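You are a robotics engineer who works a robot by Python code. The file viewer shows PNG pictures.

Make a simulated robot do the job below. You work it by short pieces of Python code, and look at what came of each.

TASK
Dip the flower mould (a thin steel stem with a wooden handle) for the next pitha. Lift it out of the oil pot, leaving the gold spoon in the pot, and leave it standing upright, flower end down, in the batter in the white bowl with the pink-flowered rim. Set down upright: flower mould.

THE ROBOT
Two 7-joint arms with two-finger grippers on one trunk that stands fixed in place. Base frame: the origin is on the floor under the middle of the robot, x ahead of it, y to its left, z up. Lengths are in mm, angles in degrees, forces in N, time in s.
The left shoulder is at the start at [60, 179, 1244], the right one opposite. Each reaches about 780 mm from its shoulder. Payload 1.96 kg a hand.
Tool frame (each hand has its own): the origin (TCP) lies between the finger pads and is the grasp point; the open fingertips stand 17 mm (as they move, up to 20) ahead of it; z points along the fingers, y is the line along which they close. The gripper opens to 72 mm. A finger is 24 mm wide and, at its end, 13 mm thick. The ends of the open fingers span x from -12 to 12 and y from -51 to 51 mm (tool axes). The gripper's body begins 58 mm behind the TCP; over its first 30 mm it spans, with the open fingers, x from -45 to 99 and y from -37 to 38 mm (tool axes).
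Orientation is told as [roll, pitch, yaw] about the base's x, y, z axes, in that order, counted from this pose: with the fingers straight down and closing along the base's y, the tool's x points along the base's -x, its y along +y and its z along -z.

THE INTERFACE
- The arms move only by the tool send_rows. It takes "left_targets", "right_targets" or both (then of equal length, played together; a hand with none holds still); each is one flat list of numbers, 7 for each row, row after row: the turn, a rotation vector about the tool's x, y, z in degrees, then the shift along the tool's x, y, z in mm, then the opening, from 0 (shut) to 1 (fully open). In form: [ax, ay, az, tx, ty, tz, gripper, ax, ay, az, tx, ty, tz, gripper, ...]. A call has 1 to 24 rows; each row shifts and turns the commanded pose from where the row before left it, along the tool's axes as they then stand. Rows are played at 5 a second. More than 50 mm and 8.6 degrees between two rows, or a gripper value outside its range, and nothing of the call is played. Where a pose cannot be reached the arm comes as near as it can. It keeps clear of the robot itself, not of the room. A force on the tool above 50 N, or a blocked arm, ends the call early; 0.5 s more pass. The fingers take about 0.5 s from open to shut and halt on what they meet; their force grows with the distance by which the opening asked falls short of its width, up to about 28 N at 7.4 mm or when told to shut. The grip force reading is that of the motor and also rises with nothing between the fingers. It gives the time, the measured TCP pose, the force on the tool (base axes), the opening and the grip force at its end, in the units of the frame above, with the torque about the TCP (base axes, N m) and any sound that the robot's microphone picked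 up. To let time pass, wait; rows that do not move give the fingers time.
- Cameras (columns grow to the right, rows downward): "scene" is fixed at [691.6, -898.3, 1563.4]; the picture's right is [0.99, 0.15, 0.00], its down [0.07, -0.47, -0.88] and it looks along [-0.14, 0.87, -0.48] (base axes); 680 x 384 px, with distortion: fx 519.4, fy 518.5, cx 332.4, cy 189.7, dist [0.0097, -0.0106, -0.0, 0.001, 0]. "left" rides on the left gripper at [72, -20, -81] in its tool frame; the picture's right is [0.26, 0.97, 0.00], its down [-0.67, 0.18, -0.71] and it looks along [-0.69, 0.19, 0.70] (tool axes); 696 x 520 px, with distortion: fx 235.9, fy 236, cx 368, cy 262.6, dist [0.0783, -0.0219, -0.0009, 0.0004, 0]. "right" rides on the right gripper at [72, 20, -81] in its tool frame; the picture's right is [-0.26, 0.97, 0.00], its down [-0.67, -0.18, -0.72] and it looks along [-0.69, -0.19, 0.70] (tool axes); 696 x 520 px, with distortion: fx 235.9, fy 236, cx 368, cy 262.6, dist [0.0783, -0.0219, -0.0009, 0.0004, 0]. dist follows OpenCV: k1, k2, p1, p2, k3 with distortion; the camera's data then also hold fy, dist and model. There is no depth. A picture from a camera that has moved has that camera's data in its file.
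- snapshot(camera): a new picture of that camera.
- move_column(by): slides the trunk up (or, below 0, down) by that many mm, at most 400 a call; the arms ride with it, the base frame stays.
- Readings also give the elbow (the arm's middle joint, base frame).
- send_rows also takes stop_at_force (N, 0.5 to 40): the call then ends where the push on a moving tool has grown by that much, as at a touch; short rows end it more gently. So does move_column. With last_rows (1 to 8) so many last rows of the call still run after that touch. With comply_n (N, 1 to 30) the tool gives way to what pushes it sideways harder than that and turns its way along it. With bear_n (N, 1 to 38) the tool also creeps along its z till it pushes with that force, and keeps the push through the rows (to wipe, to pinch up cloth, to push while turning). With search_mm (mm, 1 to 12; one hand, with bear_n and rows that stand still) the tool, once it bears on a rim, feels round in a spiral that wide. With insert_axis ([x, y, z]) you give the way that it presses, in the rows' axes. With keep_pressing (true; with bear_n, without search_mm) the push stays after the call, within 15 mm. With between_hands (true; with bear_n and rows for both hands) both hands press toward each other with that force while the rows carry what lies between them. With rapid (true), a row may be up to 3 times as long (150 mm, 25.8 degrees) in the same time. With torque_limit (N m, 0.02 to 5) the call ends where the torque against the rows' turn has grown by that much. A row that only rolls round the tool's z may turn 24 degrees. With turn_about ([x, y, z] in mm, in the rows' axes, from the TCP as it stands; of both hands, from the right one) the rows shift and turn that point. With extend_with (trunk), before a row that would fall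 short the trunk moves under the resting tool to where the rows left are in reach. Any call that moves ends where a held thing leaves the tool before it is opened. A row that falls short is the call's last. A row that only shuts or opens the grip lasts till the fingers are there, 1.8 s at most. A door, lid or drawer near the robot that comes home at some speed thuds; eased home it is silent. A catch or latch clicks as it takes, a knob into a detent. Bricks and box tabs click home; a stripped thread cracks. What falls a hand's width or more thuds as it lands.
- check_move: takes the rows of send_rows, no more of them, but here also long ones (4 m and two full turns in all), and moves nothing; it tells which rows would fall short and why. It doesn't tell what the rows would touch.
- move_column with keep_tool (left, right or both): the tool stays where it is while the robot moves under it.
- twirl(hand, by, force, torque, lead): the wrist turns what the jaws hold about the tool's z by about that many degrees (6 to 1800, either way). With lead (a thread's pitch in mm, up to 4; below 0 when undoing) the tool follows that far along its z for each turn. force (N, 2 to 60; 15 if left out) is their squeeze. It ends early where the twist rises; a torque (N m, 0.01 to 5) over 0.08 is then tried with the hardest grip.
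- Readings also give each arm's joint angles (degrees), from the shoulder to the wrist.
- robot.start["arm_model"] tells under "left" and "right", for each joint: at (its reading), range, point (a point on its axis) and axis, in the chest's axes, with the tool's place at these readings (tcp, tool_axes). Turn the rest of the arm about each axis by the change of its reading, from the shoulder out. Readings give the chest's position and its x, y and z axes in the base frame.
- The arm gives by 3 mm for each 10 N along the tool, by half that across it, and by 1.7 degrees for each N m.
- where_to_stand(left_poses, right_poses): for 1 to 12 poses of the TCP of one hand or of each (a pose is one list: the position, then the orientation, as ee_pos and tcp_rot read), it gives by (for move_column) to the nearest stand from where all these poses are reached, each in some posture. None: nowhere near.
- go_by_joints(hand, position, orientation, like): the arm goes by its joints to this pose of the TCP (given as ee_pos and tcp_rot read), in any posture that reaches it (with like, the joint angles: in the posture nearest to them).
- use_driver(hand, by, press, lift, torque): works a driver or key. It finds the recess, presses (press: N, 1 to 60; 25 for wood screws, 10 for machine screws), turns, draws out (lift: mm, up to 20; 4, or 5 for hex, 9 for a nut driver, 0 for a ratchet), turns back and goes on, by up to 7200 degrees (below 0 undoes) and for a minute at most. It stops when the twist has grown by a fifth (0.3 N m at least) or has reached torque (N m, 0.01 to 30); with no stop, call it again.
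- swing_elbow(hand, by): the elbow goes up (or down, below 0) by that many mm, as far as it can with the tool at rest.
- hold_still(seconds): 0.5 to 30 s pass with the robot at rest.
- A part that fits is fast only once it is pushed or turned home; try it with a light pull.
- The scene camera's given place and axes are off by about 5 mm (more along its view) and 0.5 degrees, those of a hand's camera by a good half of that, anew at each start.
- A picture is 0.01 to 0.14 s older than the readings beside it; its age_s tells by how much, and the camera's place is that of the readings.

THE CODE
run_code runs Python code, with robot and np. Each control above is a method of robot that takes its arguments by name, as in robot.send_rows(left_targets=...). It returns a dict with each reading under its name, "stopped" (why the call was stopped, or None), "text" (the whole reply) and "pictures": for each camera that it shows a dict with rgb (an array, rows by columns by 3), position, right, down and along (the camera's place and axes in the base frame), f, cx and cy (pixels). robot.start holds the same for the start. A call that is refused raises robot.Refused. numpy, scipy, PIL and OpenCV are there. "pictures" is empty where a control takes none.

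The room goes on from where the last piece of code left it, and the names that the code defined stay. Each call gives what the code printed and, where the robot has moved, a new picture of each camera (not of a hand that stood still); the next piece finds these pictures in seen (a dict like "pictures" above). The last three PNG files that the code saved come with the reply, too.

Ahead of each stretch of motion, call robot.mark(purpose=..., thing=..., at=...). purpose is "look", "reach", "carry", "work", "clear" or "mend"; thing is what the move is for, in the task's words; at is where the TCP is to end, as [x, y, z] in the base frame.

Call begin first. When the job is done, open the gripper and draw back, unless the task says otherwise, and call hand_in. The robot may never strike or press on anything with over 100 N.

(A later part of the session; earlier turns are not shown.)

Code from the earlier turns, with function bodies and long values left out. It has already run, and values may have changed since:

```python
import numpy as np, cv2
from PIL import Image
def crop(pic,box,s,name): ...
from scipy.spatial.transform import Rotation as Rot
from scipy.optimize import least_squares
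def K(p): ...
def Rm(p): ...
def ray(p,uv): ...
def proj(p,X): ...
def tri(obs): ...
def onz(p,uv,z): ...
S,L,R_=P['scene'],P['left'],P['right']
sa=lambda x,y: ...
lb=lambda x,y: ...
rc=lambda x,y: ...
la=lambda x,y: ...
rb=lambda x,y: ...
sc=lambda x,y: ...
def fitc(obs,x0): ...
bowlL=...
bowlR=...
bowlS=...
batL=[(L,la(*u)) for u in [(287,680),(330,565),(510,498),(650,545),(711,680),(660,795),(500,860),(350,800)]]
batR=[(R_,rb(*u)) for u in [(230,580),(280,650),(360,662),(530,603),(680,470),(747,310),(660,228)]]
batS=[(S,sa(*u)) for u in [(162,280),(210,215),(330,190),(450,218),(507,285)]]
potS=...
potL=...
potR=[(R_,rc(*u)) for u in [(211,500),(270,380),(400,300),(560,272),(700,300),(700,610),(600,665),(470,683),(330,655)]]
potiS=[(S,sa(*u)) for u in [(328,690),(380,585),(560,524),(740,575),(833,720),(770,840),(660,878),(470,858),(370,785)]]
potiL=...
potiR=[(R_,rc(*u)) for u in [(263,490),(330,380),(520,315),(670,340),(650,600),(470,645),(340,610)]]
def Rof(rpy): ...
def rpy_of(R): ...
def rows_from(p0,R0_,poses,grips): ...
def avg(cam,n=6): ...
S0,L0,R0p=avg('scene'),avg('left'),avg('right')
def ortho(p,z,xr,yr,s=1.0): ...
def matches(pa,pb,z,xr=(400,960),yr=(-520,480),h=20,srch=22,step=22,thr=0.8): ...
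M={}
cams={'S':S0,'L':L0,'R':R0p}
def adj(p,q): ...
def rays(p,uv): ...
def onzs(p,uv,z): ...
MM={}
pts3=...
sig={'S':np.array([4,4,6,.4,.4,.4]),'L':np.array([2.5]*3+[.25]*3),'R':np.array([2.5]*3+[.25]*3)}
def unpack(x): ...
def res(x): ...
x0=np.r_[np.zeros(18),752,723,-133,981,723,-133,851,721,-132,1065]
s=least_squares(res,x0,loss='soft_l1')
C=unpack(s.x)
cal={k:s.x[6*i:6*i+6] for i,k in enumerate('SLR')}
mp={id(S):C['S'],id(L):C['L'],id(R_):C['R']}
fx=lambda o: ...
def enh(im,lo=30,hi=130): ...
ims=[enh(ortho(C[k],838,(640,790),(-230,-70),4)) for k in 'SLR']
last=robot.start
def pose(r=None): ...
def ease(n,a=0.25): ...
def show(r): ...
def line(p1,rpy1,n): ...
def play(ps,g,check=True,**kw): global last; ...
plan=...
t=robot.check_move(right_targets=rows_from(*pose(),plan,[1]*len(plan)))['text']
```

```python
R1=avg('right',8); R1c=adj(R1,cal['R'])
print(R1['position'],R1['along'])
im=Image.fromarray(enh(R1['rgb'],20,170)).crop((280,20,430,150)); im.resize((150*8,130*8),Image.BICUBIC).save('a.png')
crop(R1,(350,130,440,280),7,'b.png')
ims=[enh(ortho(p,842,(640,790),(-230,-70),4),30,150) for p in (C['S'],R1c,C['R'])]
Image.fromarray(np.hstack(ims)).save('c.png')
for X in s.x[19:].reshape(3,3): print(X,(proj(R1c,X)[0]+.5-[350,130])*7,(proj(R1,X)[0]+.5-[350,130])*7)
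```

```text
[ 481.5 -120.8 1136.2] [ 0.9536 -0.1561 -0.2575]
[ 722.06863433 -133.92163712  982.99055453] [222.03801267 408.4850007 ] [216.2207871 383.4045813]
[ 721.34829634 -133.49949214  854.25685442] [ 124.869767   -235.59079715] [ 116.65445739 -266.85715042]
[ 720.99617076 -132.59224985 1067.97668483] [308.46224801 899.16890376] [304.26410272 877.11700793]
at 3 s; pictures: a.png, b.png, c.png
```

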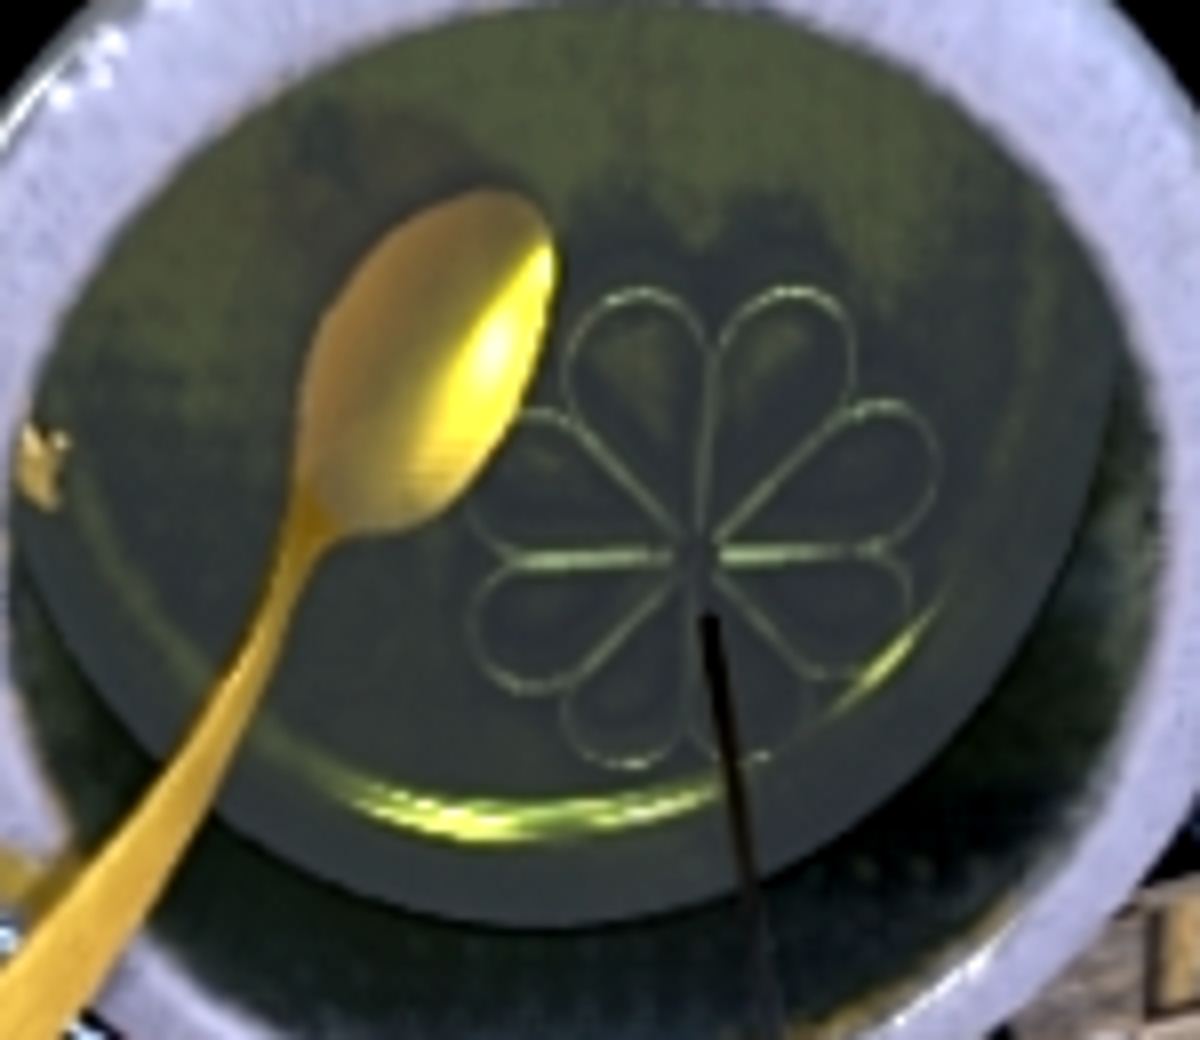

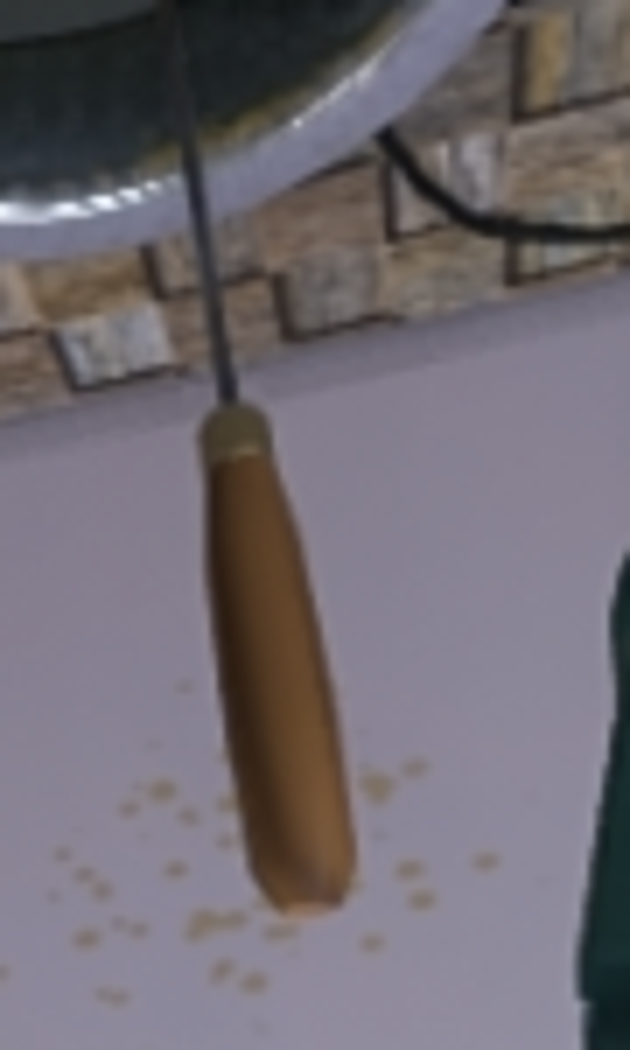

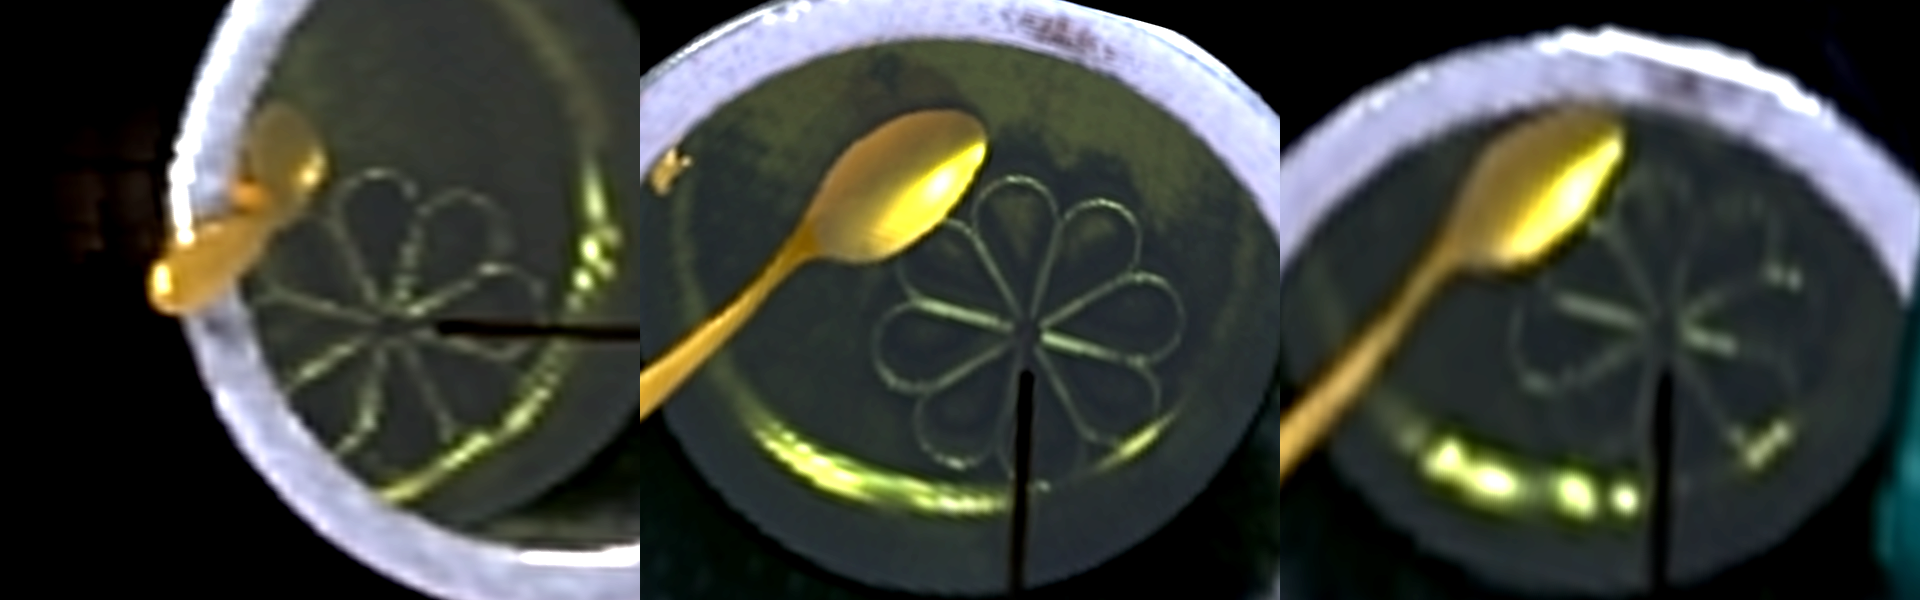

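```python
ra=lambda x,y:(280+x/8-.5,20+y/8-.5)
r1b=lambda x,y:(350+x/7-.5,130+y/7-.5)
oil=[(R1c,ra(*u)) for u in [(25,530),(90,690),(260,850),(400,912),(560,930),(700,905),(850,815),(990,670),(1080,500),(1115,380)]]+[(C['S'],sa(*u)) for u in [(345,715),(420,655),(540,627),(650,642),(750,695),(810,765)]]+[(C['R'],rc(*u)) for u in [(275,455),(340,530),(470,566),(600,548),(700,480)]]
print('oil',fitc(oil,[694,-149,854,74]))
rim=[(R1c,ra(*u)) for u in [(10,600),(30,385),(150,195),(350,62),(620,2),(880,70),(1080,240),(1168,480),(1120,720),(1000,900),(830,1030),(60,820),(230,1020)]]
print('rim in',fitc(rim+fx(potiS),[694,-149,897,78]))
print('stem/oil',tri([(R1c,ra(708,615)),(C['S'],sa(660,772))]))
print('flower c',tri([(R1c,ra(697,555)),(C['S'],sa(657,800))]))
print('ferrule',tri([(R1c,r1b(232,412)),(C['S'],sa(689,450))]))
print('top',tri([(R1c,r1b(306,905)),(C['S'],sa(708,208)),(C['L'],lb(331,940))]))
for u in [(640,290),(800,290),(925,425),(540,412),(480,660),(620,766),(468,500)]:
    X=onz(R1c,ra(*u),842); print('petal',X.round(1),np.hypot(X[0]-722.3,X[1]+133.6).round(1))
for u in [(520,200),(555,270),(535,370),(505,430),(470,485),(430,518),(380,532)]:
    print(u,[(z,np.hypot(*(onz(R1c,ra(*u),z)[:2]-[722.3,-133.6])).round(1)) for z in (836,842,848,854)])
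a=onz(R1c,r1b(222,720),1036);b=onz(R1c,r1b(338,700),1036)
d=np.linalg.norm(np.array([721,-133,1036])-R1c['position']); print('handle dia',d*np.arccos(ray(R1c,r1b(222,722))[1]@ray(R1c,r1b(336,702))[1]))
im=Image.fromarray(enh(S0['rgb'],20,170)).crop((372,315,428,362)); im.resize((56*18,47*18),Image.BICUBIC).save('a.png')
```

```text
oil (array([ 694.8, -149.3,  857.6,   77.6]), array([-1.1,  1.2,  1.1,  1. ,  0.8,  0.7, -1.8, -1.3,  0.3,  1.8,  1. ,
       -0.3, -0.5, -0.8, -1.6, -0.5, -1.2, -1.2, -0.7,  2. ,  1.3]))
rim in (array([ 694.4, -149.1,  897.5,   77.8]), array([-1.6, -0.1, -0.4, -1.2, -0.8, -0.8,  0.1,  1. , -0.8, -2.8, -3.7,
       -0.3,  1.2, -0.2,  0.2,  4. ,  2.7, -0.6,  1.5,  1. ,  1.9, -0.2]))
stem/oil (array([ 721.8, -133. ,  854.3]), [0.4, 0.4])
flower c (array([ 721.7, -133.3,  842.7]), [0.4, 0.4])
ferrule (array([ 722.2, -132.9,  983.1]), [0.8, 0.8])
top (array([ 721.1, -132.9, 1068.4]), [0.5, 0.3, 0.6])
petal [ 684.5 -133.4  842. ] 37.8
petal [ 690.9 -111.7  842. ] 38.3
petal [714.1 -96.  842. ] 38.5
petal [ 695.5 -151.1  842. ] 32.0
petal [ 729.  -171.4  842. ] 38.4
petal [ 755.2 -154.   842. ] 38.7
petal [ 704.2 -165.2  842. ] 36.4
(520, 200) [(836, np.float64(50.3)), (842, np.float64(53.9)), (848, np.float64(57.6)), (854, np.float64(61.4))]
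(555, 270) [(836, np.float64(40.8)), (842, np.float64(44.7)), (848, np.float64(48.6)), (854, np.float64(52.5))]
(535, 370) [(836, np.float64(32.9)), (842, np.float64(36.4)), (848, np.float64(40.0)), (854, np.float64(43.8))]
(505, 430) [(836, np.float64(32.1)), (842, np.float64(34.8)), (848, np.float64(37.8)), (854, np.float64(41.0))]
(470, 485) [(836, np.float64(35.1)), (842, np.float64(36.6)), (848, np.float64(38.6)), (854, np.float64(41.0))]
(430, 518) [(836, np.float64(41.0)), (842, np.float64(41.7)), (848, np.float64(42.9)), (854, np.float64(44.6))]
(380, 532) [(836, np.float64(48.9)), (842, np.float64(49.2)), (848, np.float64(49.9)), (854, np.float64(51.1))]
handle dia 17.895917405586943
at 3 s; pictures: a.png
```

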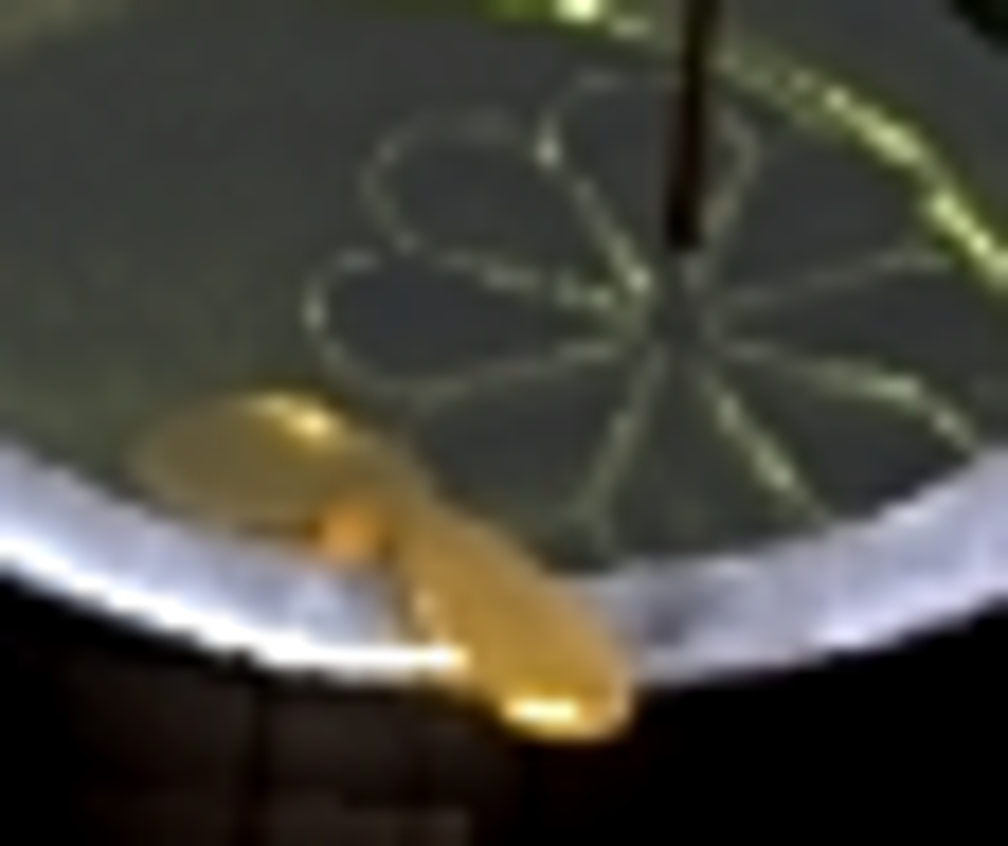

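```python
p0,Q0=pose(); e0=rpy_of(Q0); G=np.array([721.5,-133,1036]); eG=np.array([0,-70,4.])
zG=Rof(eG)[:,2]; c1=G-70*zG
ps=[]
for u in ease(10):
    p=(1-u)**2*p0+2*u*(1-u)*c1+u*u*G; w=min(1,u/0.93)
    ps.append((p,Rof(e0+(eG-e0)*w)))
robot.mark(purpose='reach',thing='flower mould',at=G.tolist())
r=play(ps,1.0)
```

```text
t 5.1
stopped None
right_ee_pos [719.5, -132.2, 1038.5]
right_tcp_rot [0.8, -70.2, 3.2]
right_contact_force [-0.3, -0.1, 0.9]
right_wrist_torque [0.0, 0.02, 0.03]
right_grip_width 72.1
right_grip_force 0.2
right_joint angles [-5.0, 65.0, -1.5, 76.6, -0.3, -31.7, 1.9]
right_elbow [319.3, -158.3, 1327.3]
chest position [2.6, 0.4, 1244.3]
at 5 s; pictures: scene, right
```

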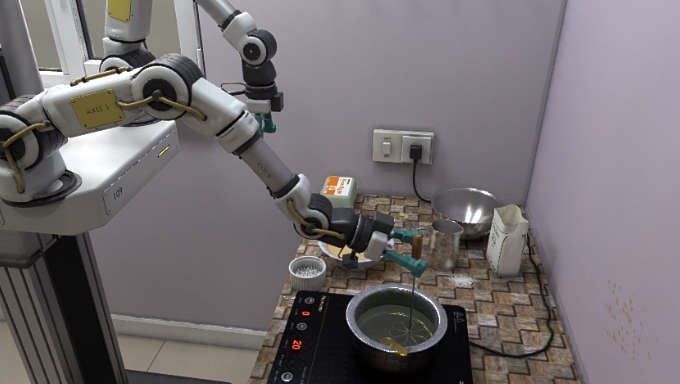

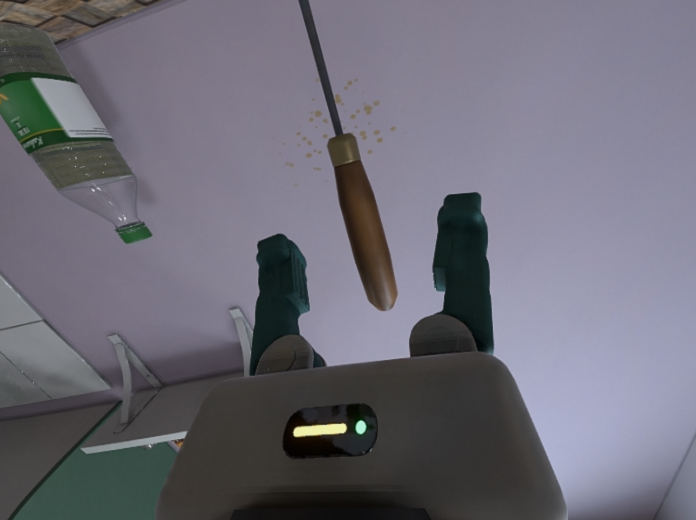

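```python
from PIL import ImageDraw
R2=avg('right',4); R2c=adj(R2,cal['R'])
p,Q=pose()
def overlay(pic,pts,box,sc_,name,cols=None):
    im=Image.fromarray(pic['rgb']).crop(box); im=im.resize((im.width*sc_,im.height*sc_),Image.BICUBIC); d=ImageDraw.Draw(im)
    for i,X in enumerate(pts):
        u=(proj(pic,X)[0]+.5-box[:2])*sc_; c=cols[i] if cols else 'red'; d.ellipse([u[0]-2,u[1]-2,u[0]+2,u[1]+2],fill=c)
    im.save(name)
pts=[p+Q@np.array(v) for v in [(0,0,0),(12,36,17),(12,-36,17),(-12,36,17),(-12,-36,17),(12,36,0),(12,-36,0),(12,36,-15),(12,-36,-15),(12,49,17),(12,-49,17)]]
ax=[[721.7,-133,z] for z in range(930,1070,5)]
overlay(R2c,pts+ax,(240,60,510,330),4,'a.png',['red']*len(pts)+['cyan']*len(ax))
```

```text
at 5 s; pictures: a.png
```

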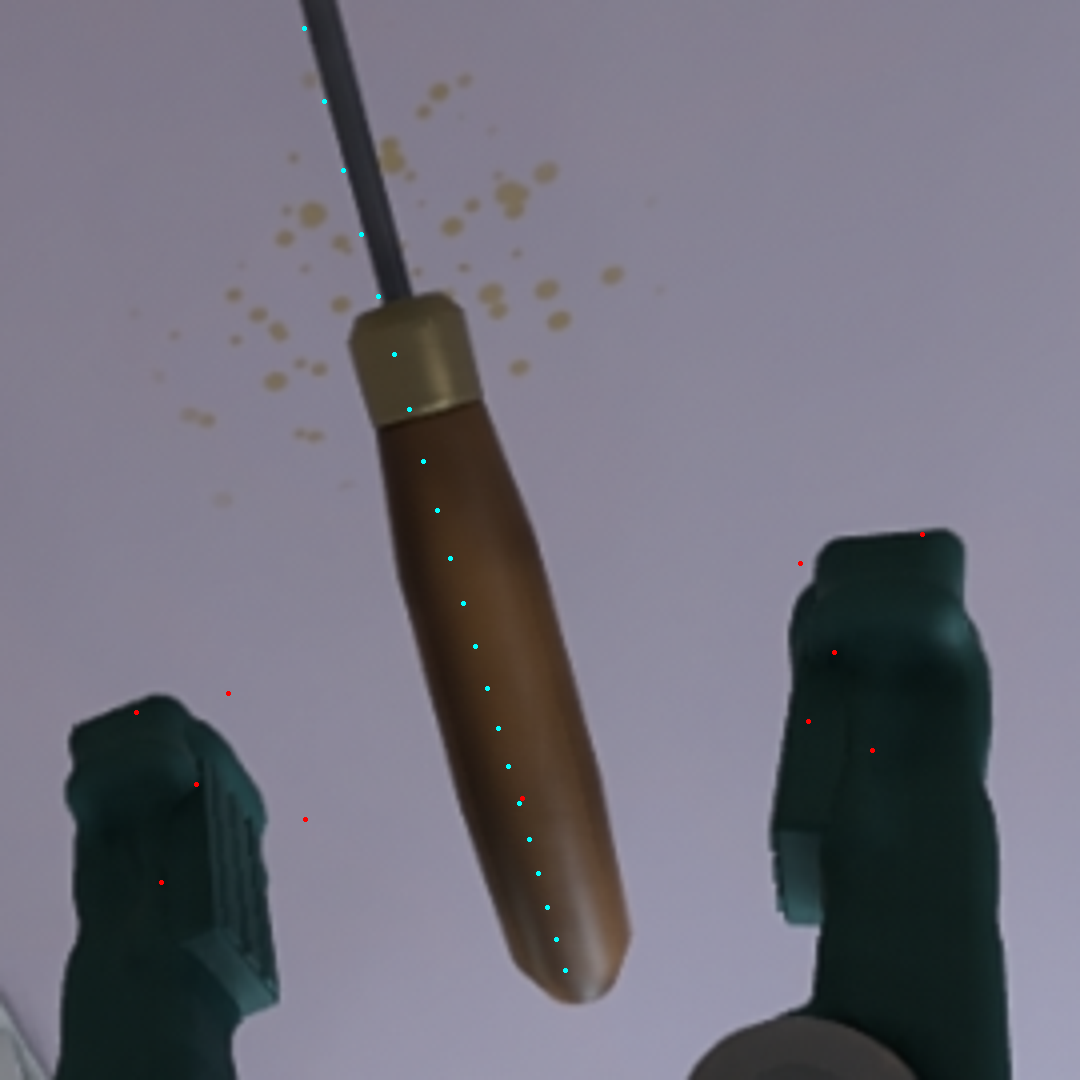

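```python
robot.mark(purpose='reach',thing='flower mould',at=pose()[0].tolist())
rows=[]
for g in (0.55,0.3,0.0): rows+=[0,0,0,0,0,0,g]
last=robot.send_rows(right_targets=rows); show(last)
S3=avg('scene',4); R3=avg('right',4)
ims=[np.array(Image.fromarray(enh(q['rgb'],20,170)).crop((340,225,460,375)).resize((720,900),Image.BICUBIC)) for q in (S0,S3)]
Image.fromarray(np.hstack(ims)).save('a.png')
```

```text
t 7.3
stopped None
right_ee_pos [719.3, -131.4, 1038.1]
right_tcp_rot [0.5, -69.9, 3.4]
right_contact_force [0.0, 0.1, 1.0]
right_wrist_torque [0.01, 0.03, 0.01]
right_grip_width 0.0
right_grip_force 23.4
right_joint angles [-5.1, 64.9, -1.5, 76.5, -0.1, -31.4, 1.8]
right_elbow [321.1, -156.0, 1329.8]
chest position [2.5, 0.5, 1244.3]
at 7 s; pictures: scene, right, a.png
```

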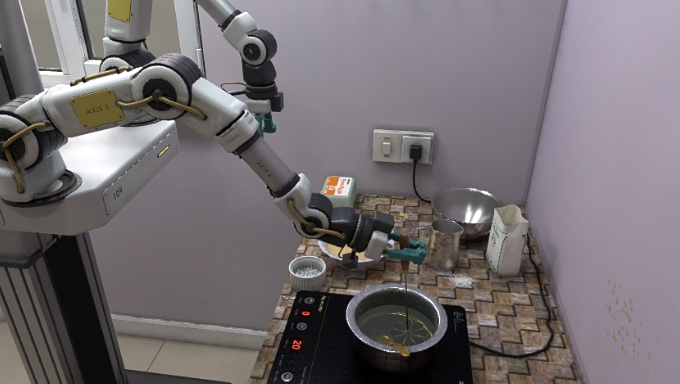

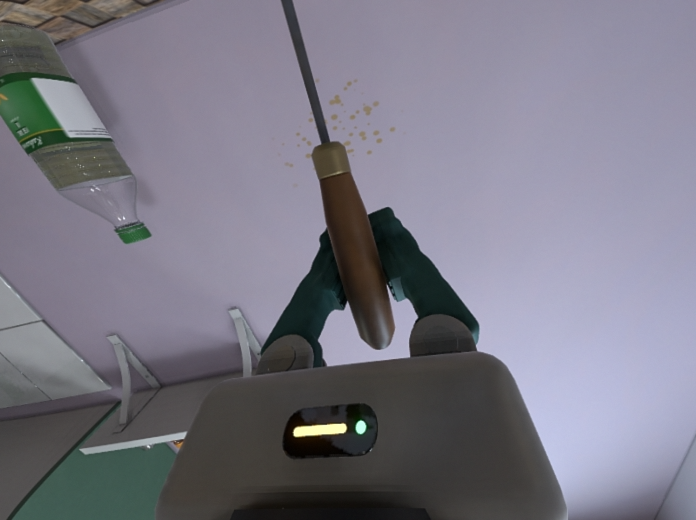

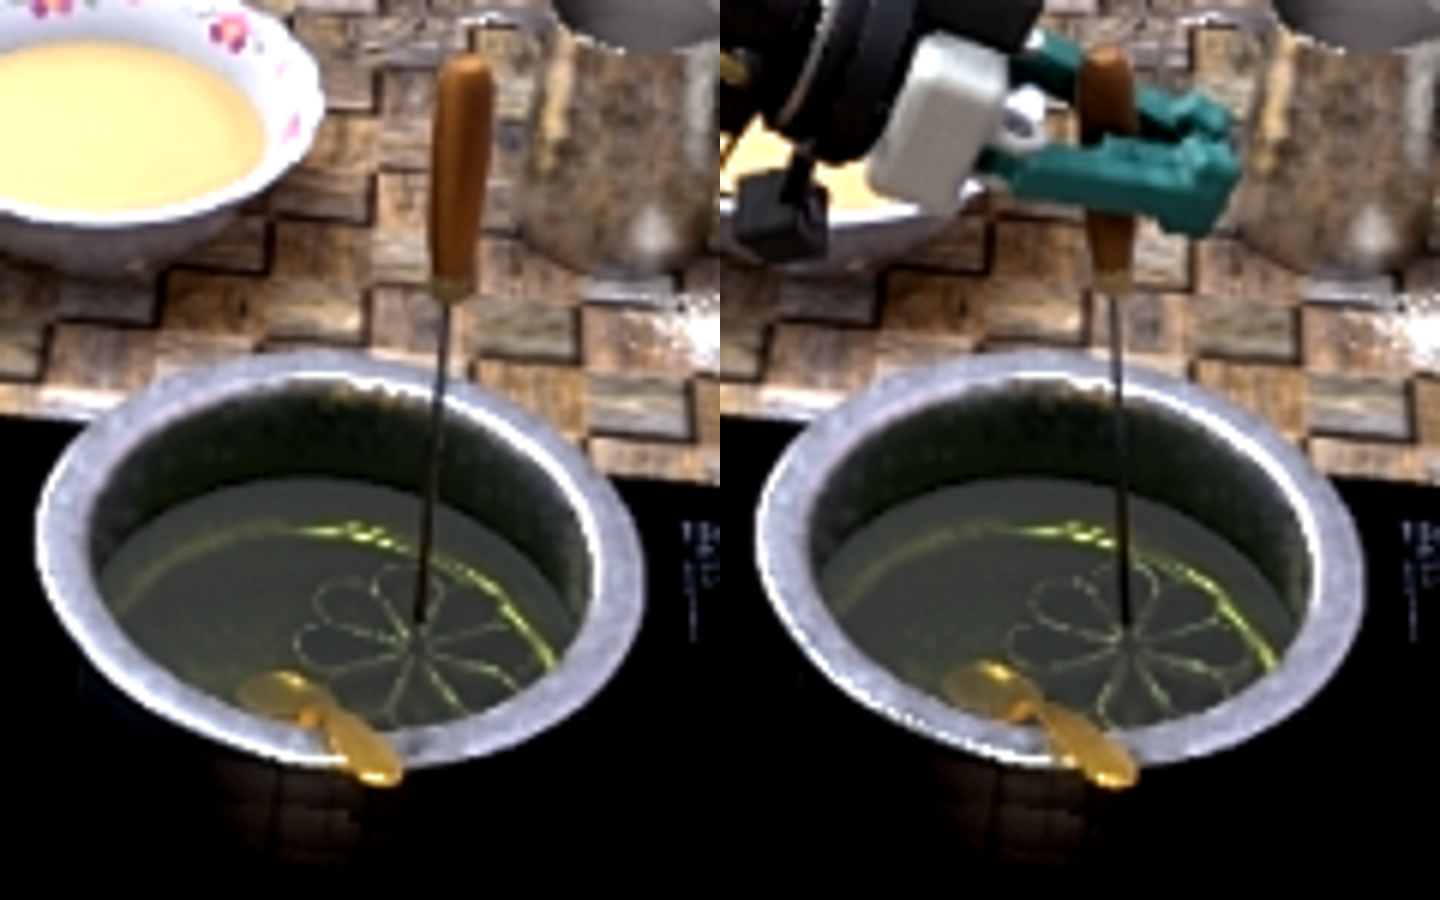

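```python
R3c=adj(R3,cal['R']); p,Q=pose()
def gam(p,g=0.6):
    o=dict(p); o['rgb']=(255*(p['rgb']/255.)**g).astype(np.uint8); return o
pts=[p+Q@np.array(v) for v in [(0,0,0),(12,0,20),(12,0,10),(12,0,0),(12,0,-10),(12,0,-20),(12,0,-30)]]
overlay(gam(R3c),pts,(250,130,490,380),4,'a.png')
crop(gam(R2),(240,180,500,380),5,'b.png')
L3=avg('left',4)
im=Image.fromarray(gam(S3,0.8)['rgb']).crop((365,220,440,285)); im.resize((75*14,65*14),Image.BICUBIC).save('c.png')
```

```text
at 7 s; pictures: a.png, b.png, c.png
```

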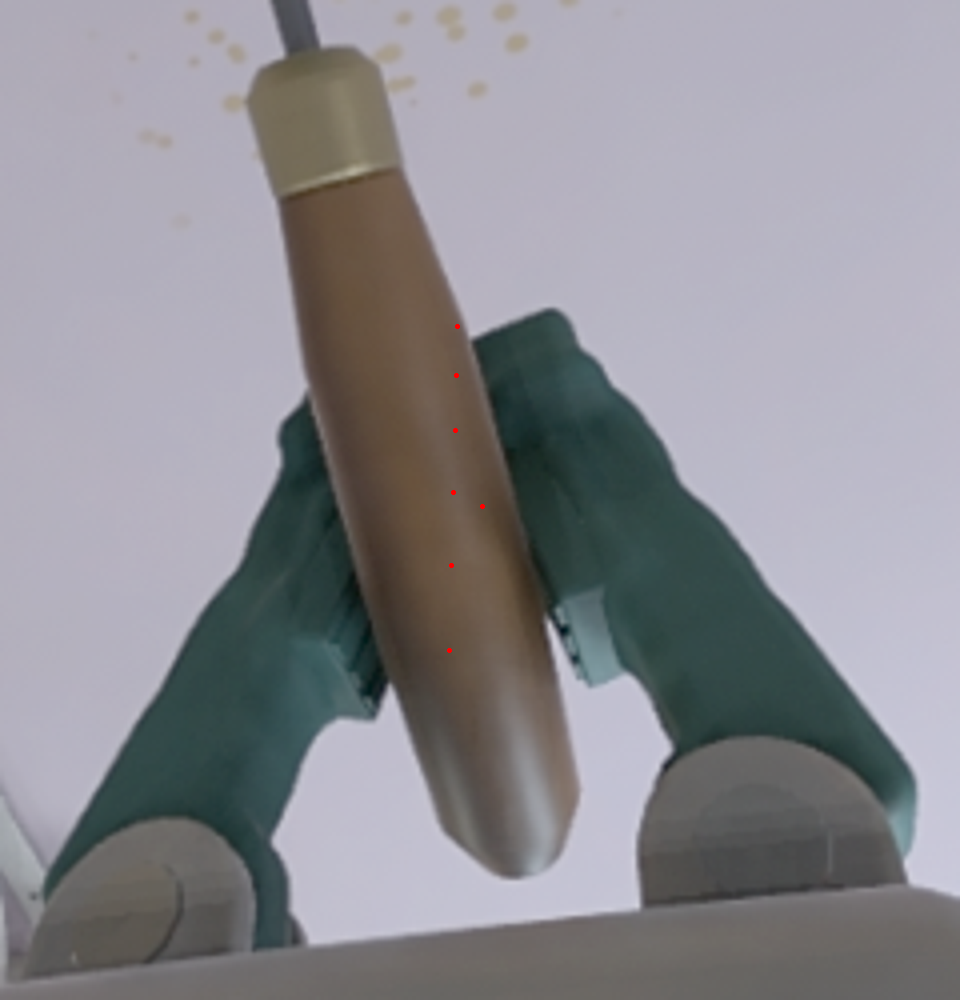

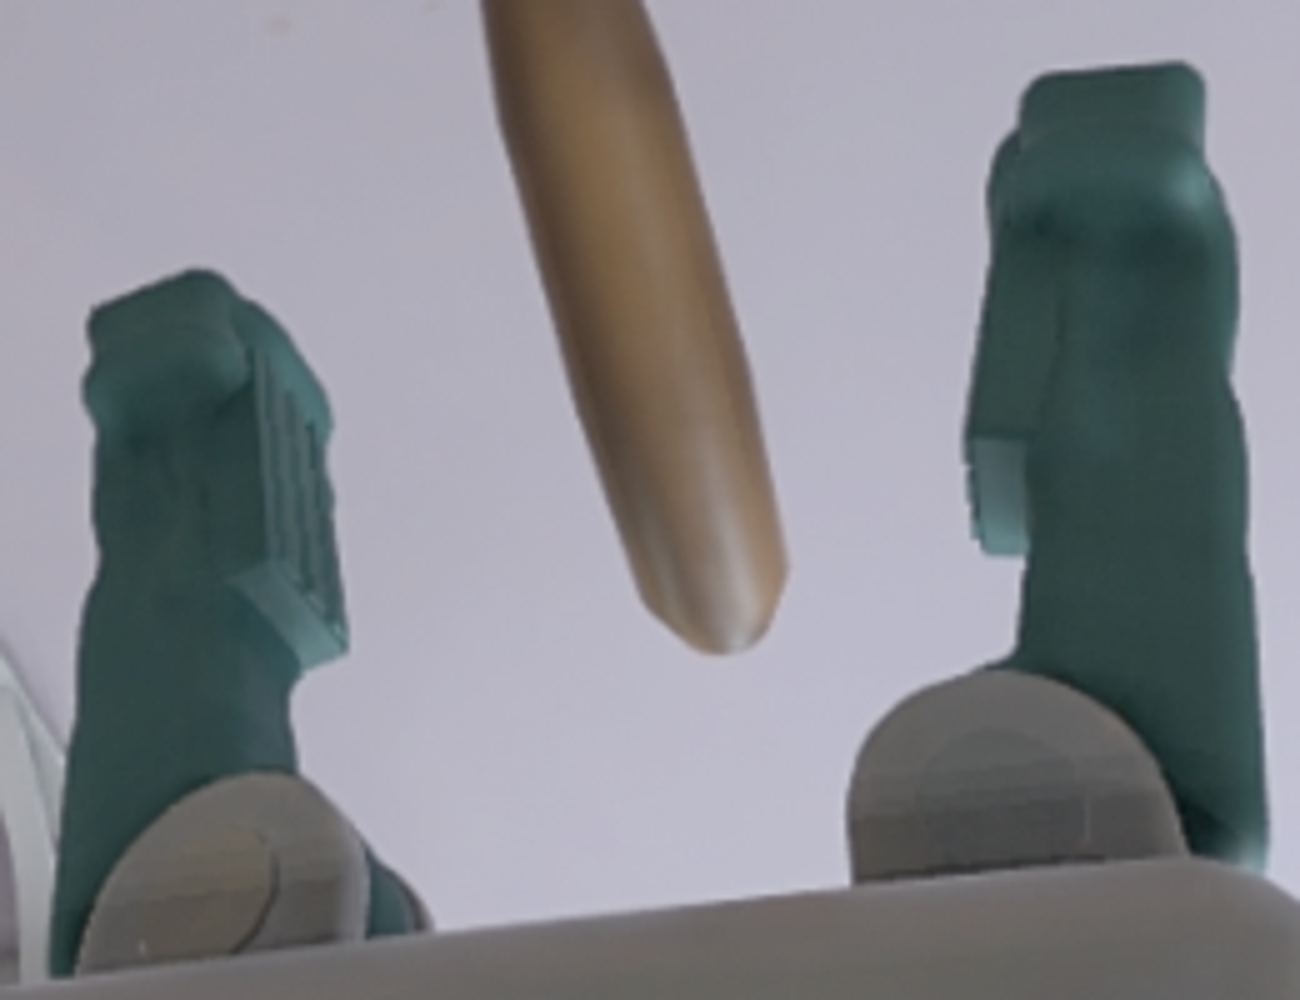

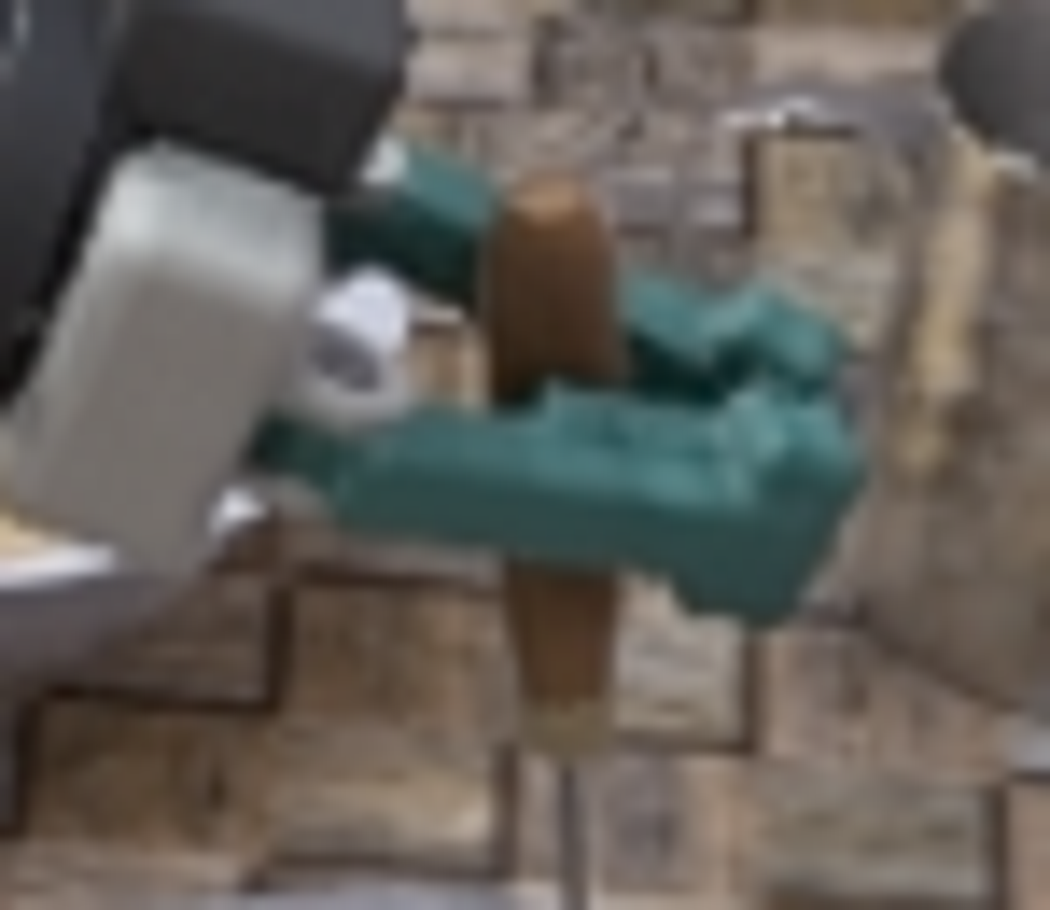

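```python
def to_tool(pic,p,Q):
    o=dict(pic); o['position']=Q.T@(np.array(pic['position'])-p)
    for k in ('right','down','along'): o[k]=Q.T@np.array(pic[k])
    return o
def mir(c):
    return c
p,Q=pose(); Ct=to_tool(R3c,p,Q); print(Ct['position'],Ct['along'])
ob=lambda x,y:(240+x/5-.5,180+y/5-.5)
ca=lambda x,y:(250+x/4-.5,130+y/4-.5)
def symtri(uL,uR,c=Ct):
    f=lambda X:np.r_[proj(c,[X[0],-X[1],X[2]])[0]-uL,proj(c,X)[0]-uR]
    s_=least_squares(f,[0,20,0]); return s_.x.round(1),np.abs(s_.fun).max().round(1)
for n,a,b in [('rear near in',(268,566),(968,437)),('rear near out',(228,578),(1030,440)),('rear far in',(347,645),(980,553)),('rear far out',(303,672),(1027,553)),('tip near in',(210,272),(1028,80)),('tip near out',(90,315),(1197,66)),('pad front near',(252,345),(1003,205))]:
    print('open',n,symtri(ob(*a),ob(*b)))
for n,a,b in [('rear near in',(330,642),(553,603)),('rear near out',(295,640),(603,588)),('rear far in',(376,716),(588,686)),('rear far out',(338,716),(622,675))]:
    print('shut',n,symtri(ca(*a),ca(*b)))
s3=lambda x,y:(340+(x-720)/6-.5,225+y/6-.5)
fer=tri([(R3c,ca(303,60)),(C['S'],s3(1113,290))]); top=tri([(R3c,ca(517,862)),(C['S'],s3(1103,55))])
print(fer,top,Q.T@(fer[0]-p),Q.T@(top[0]-p))
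print('stem at oil',onz(C['S'],s3(1126,622),854.3))
crop(gam(L3),(60,170,240,380),5,'a.png')
crop(gam(L0),(210,160,500,370),4,'b.png')
```

```text
[ 74.7086566   19.20433337 -80.30297472] [-0.68693555 -0.18658868  0.70229072]
open rear near in (array([ 15.5,  24.9, -27.6]), np.float64(0.7))
open rear near out (array([ 14.3,  28.8, -27.4]), np.float64(0.1))
open rear far in (array([  2.4,  25. , -26.6]), np.float64(0.8))
open rear far out (array([  3.5,  27.9, -28.6]), np.float64(0.7))
open tip near in (array([20.6, 35.5,  3.5]), np.float64(0.5))
open tip near out (array([19.8, 47.1,  1.5]), np.float64(0.1))
open pad front near (array([16. , 31.8, -3.9]), np.float64(1.9))
shut rear near in (array([ 15.2,   9.9, -29.5]), np.float64(0.1))
shut rear near out (array([ 13.8,  14. , -27.5]), np.float64(0.2))
shut rear far in (array([  1.8,  10.4, -28.5]), np.float64(0.3))
shut rear far out (array([  3.2,  13.8, -28.8]), np.float64(0.4))
(array([ 705.3, -135.6,  988.3]), [1.9, 1.9]) (array([ 696.7, -135.6, 1069.8]), [0.7, 0.7]) [51.65526196 -3.39496827  3.72667444] [-21.93064836  -2.57018448 -32.33776143]
stem at oil [ 717.16502974 -134.08326212  854.3       ]
at 7 s; pictures: a.png, b.png
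```

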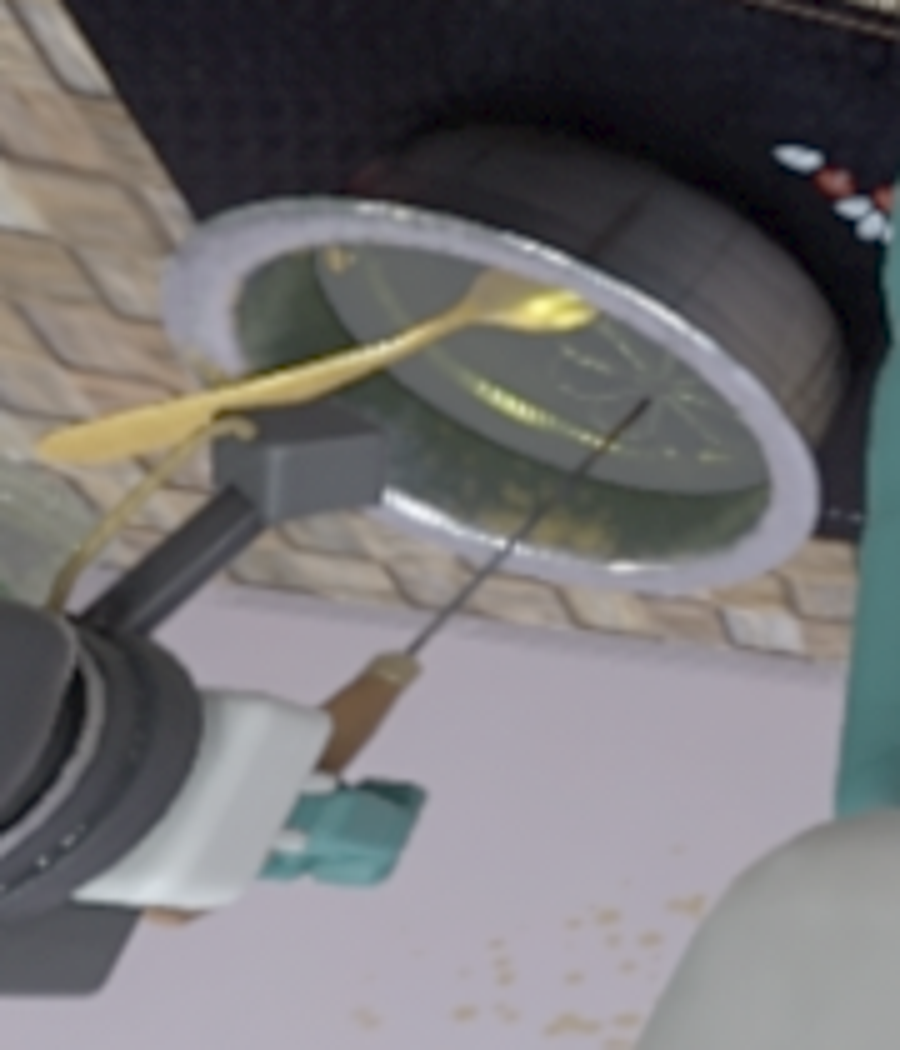

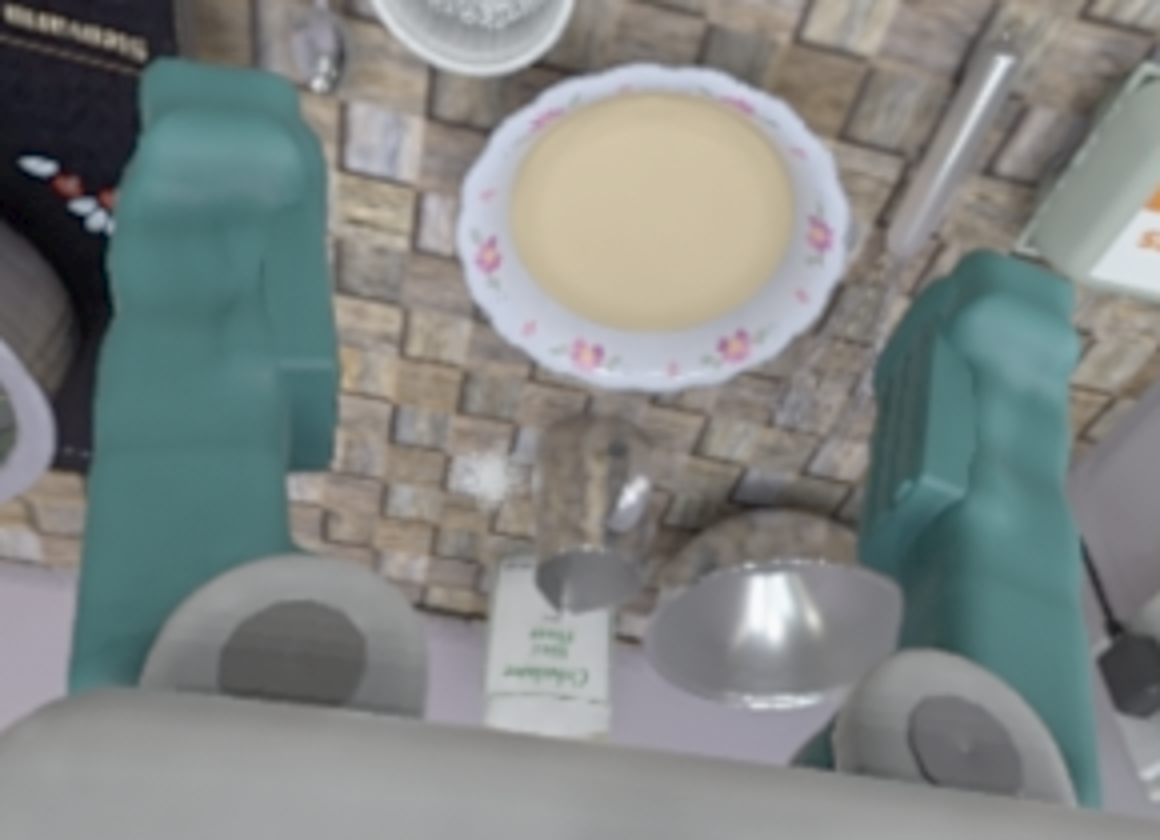

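```python
p0,Q0=pose(); e0=rpy_of(Q0)
eG=np.array([0,-42,4.]); H=np.array([720.5,-133,1034]); G=H-14*Rof(eG)[:,2]
ps=[(p0,Q0)]*4; gs=[0.06,0.13,0.24,0.45]
for u in ease(7):
    ps.append((p0+(G-p0)*u,Rof(e0+(eG-e0)*u))); gs.append(0.62)
robot.mark(purpose='mend',thing='flower mould',at=G.tolist())
r=play(ps,gs)
S4=avg('scene',6); R4=avg('right',4); L4=avg('left',4)
ims=[np.array(Image.fromarray(enh(q['rgb'],20,170)).crop((340,225,460,375)).resize((720,900),Image.BICUBIC)) for q in (S0,S4)]
Image.fromarray(np.hstack(ims)).save('a.png')
```

```text
t 10.4
stopped None
right_ee_pos [710.3, -134.4, 1046.8]
right_tcp_rot [0.3, -42.1, 4.1]
right_contact_force [0.1, -0.3, -0.5]
right_wrist_torque [0.02, -0.01, 0.0]
right_grip_width 45.1
right_grip_force 0.0
right_joint angles [-2.8, 60.8, 1.7, 66.0, -2.6, 11.1, 1.1]
right_elbow [311.6, -164.2, 1345.6]
chest position [1.9, 0.4, 1244.0]
at 10 s; pictures: scene, right, a.png
```

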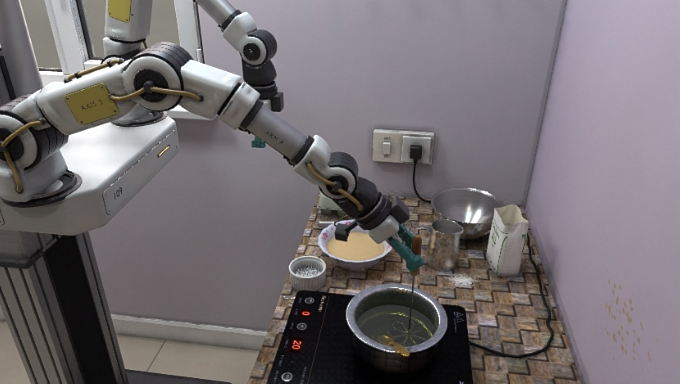

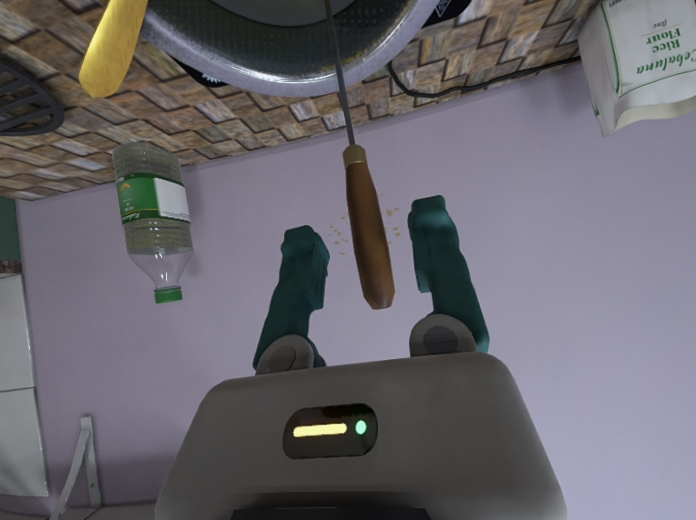

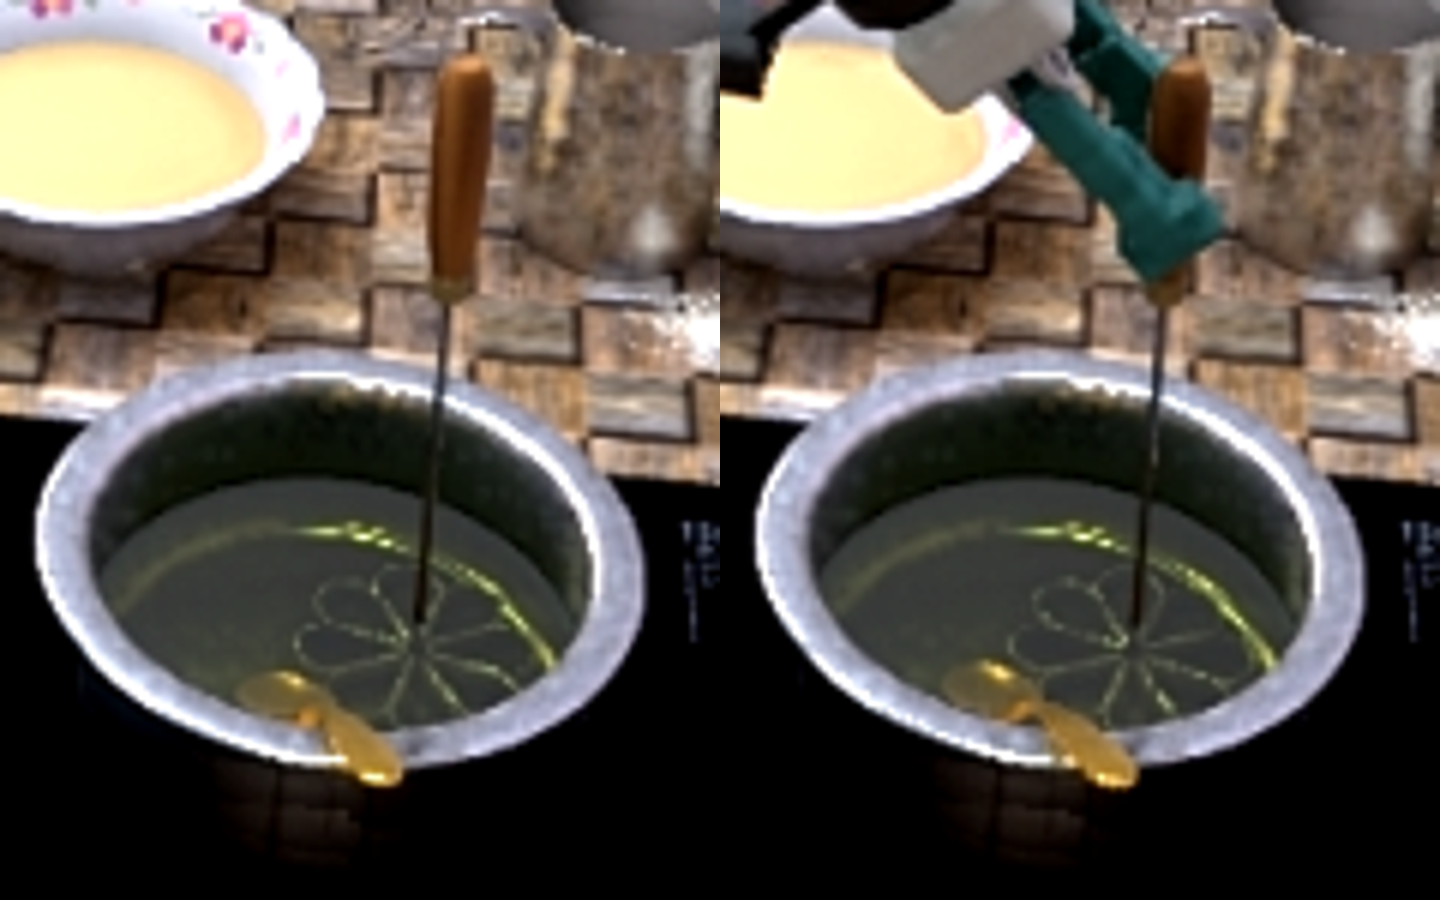

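```python
R4c=adj(R4,cal['R']); p,Q=pose()
def stem_line(pic,rows,cols,dark=True):
    g=pic['rgb'].astype(float).mean(2); out=[]
    for r_,c in zip(rows,cols):
        c=int(round(c)); seg=g[r_,c-3:c+4]; w=np.clip(np.r_[seg[:1],seg[-1:]].mean()-seg,0,None); out.append(((w*np.arange(c-3,c+4)).sum()/w.sum(),r_))
    return out
fer=tri([(R4c,(352.5,149)),(C['S'],s3(1164,300))]); top=tri([(R4c,(380,305)),(C['S'],s3(1187,60))])
print(fer,top,onz(C['S'],s3(1136,624),854.3))
a,b=Q.T@(fer[0]-p),Q.T@(top[0]-p); print(a,b)
for zt in (5,10,15,18): print(zt,(a+(b-a)*(zt-a[2])/(b[2]-a[2])).round(1))
pts=[p+Q@np.array(v) for v in [(0,0,18),(0,0,0),(12,23,18),(12,-23,18),(-12,23,18),(-12,-23,18),(12,36,18),(12,-36,18)]]
overlay(gam(R4c),pts,(260,130,480,330),5,'a.png')
ims=[enh(ortho(q,842,(640,790),(-230,-70),4),30,150) for q in (C['S'],adj(S4,cal['S']),adj(L4,cal['L']))]
Image.fromarray(np.hstack(ims)).save('b.png')
```

```text
(array([ 721.3, -134.5,  985.8]), [2.3, 2.3]) (array([ 720.9, -133.8, 1069.5]), [0.8, 0.8]) [ 720.33557721 -134.51105822  854.3       ]
[32.76048209 -1.161676   52.60619091] [-23.09532969  -0.10848255  -9.72645763]
5 [-9.9 -0.4  5. ]
10 [-5.4 -0.4 10. ]
15 [-0.9 -0.5 15. ]
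18 [ 1.8 -0.6 18. ]
at 10 s; pictures: a.png, b.png
```

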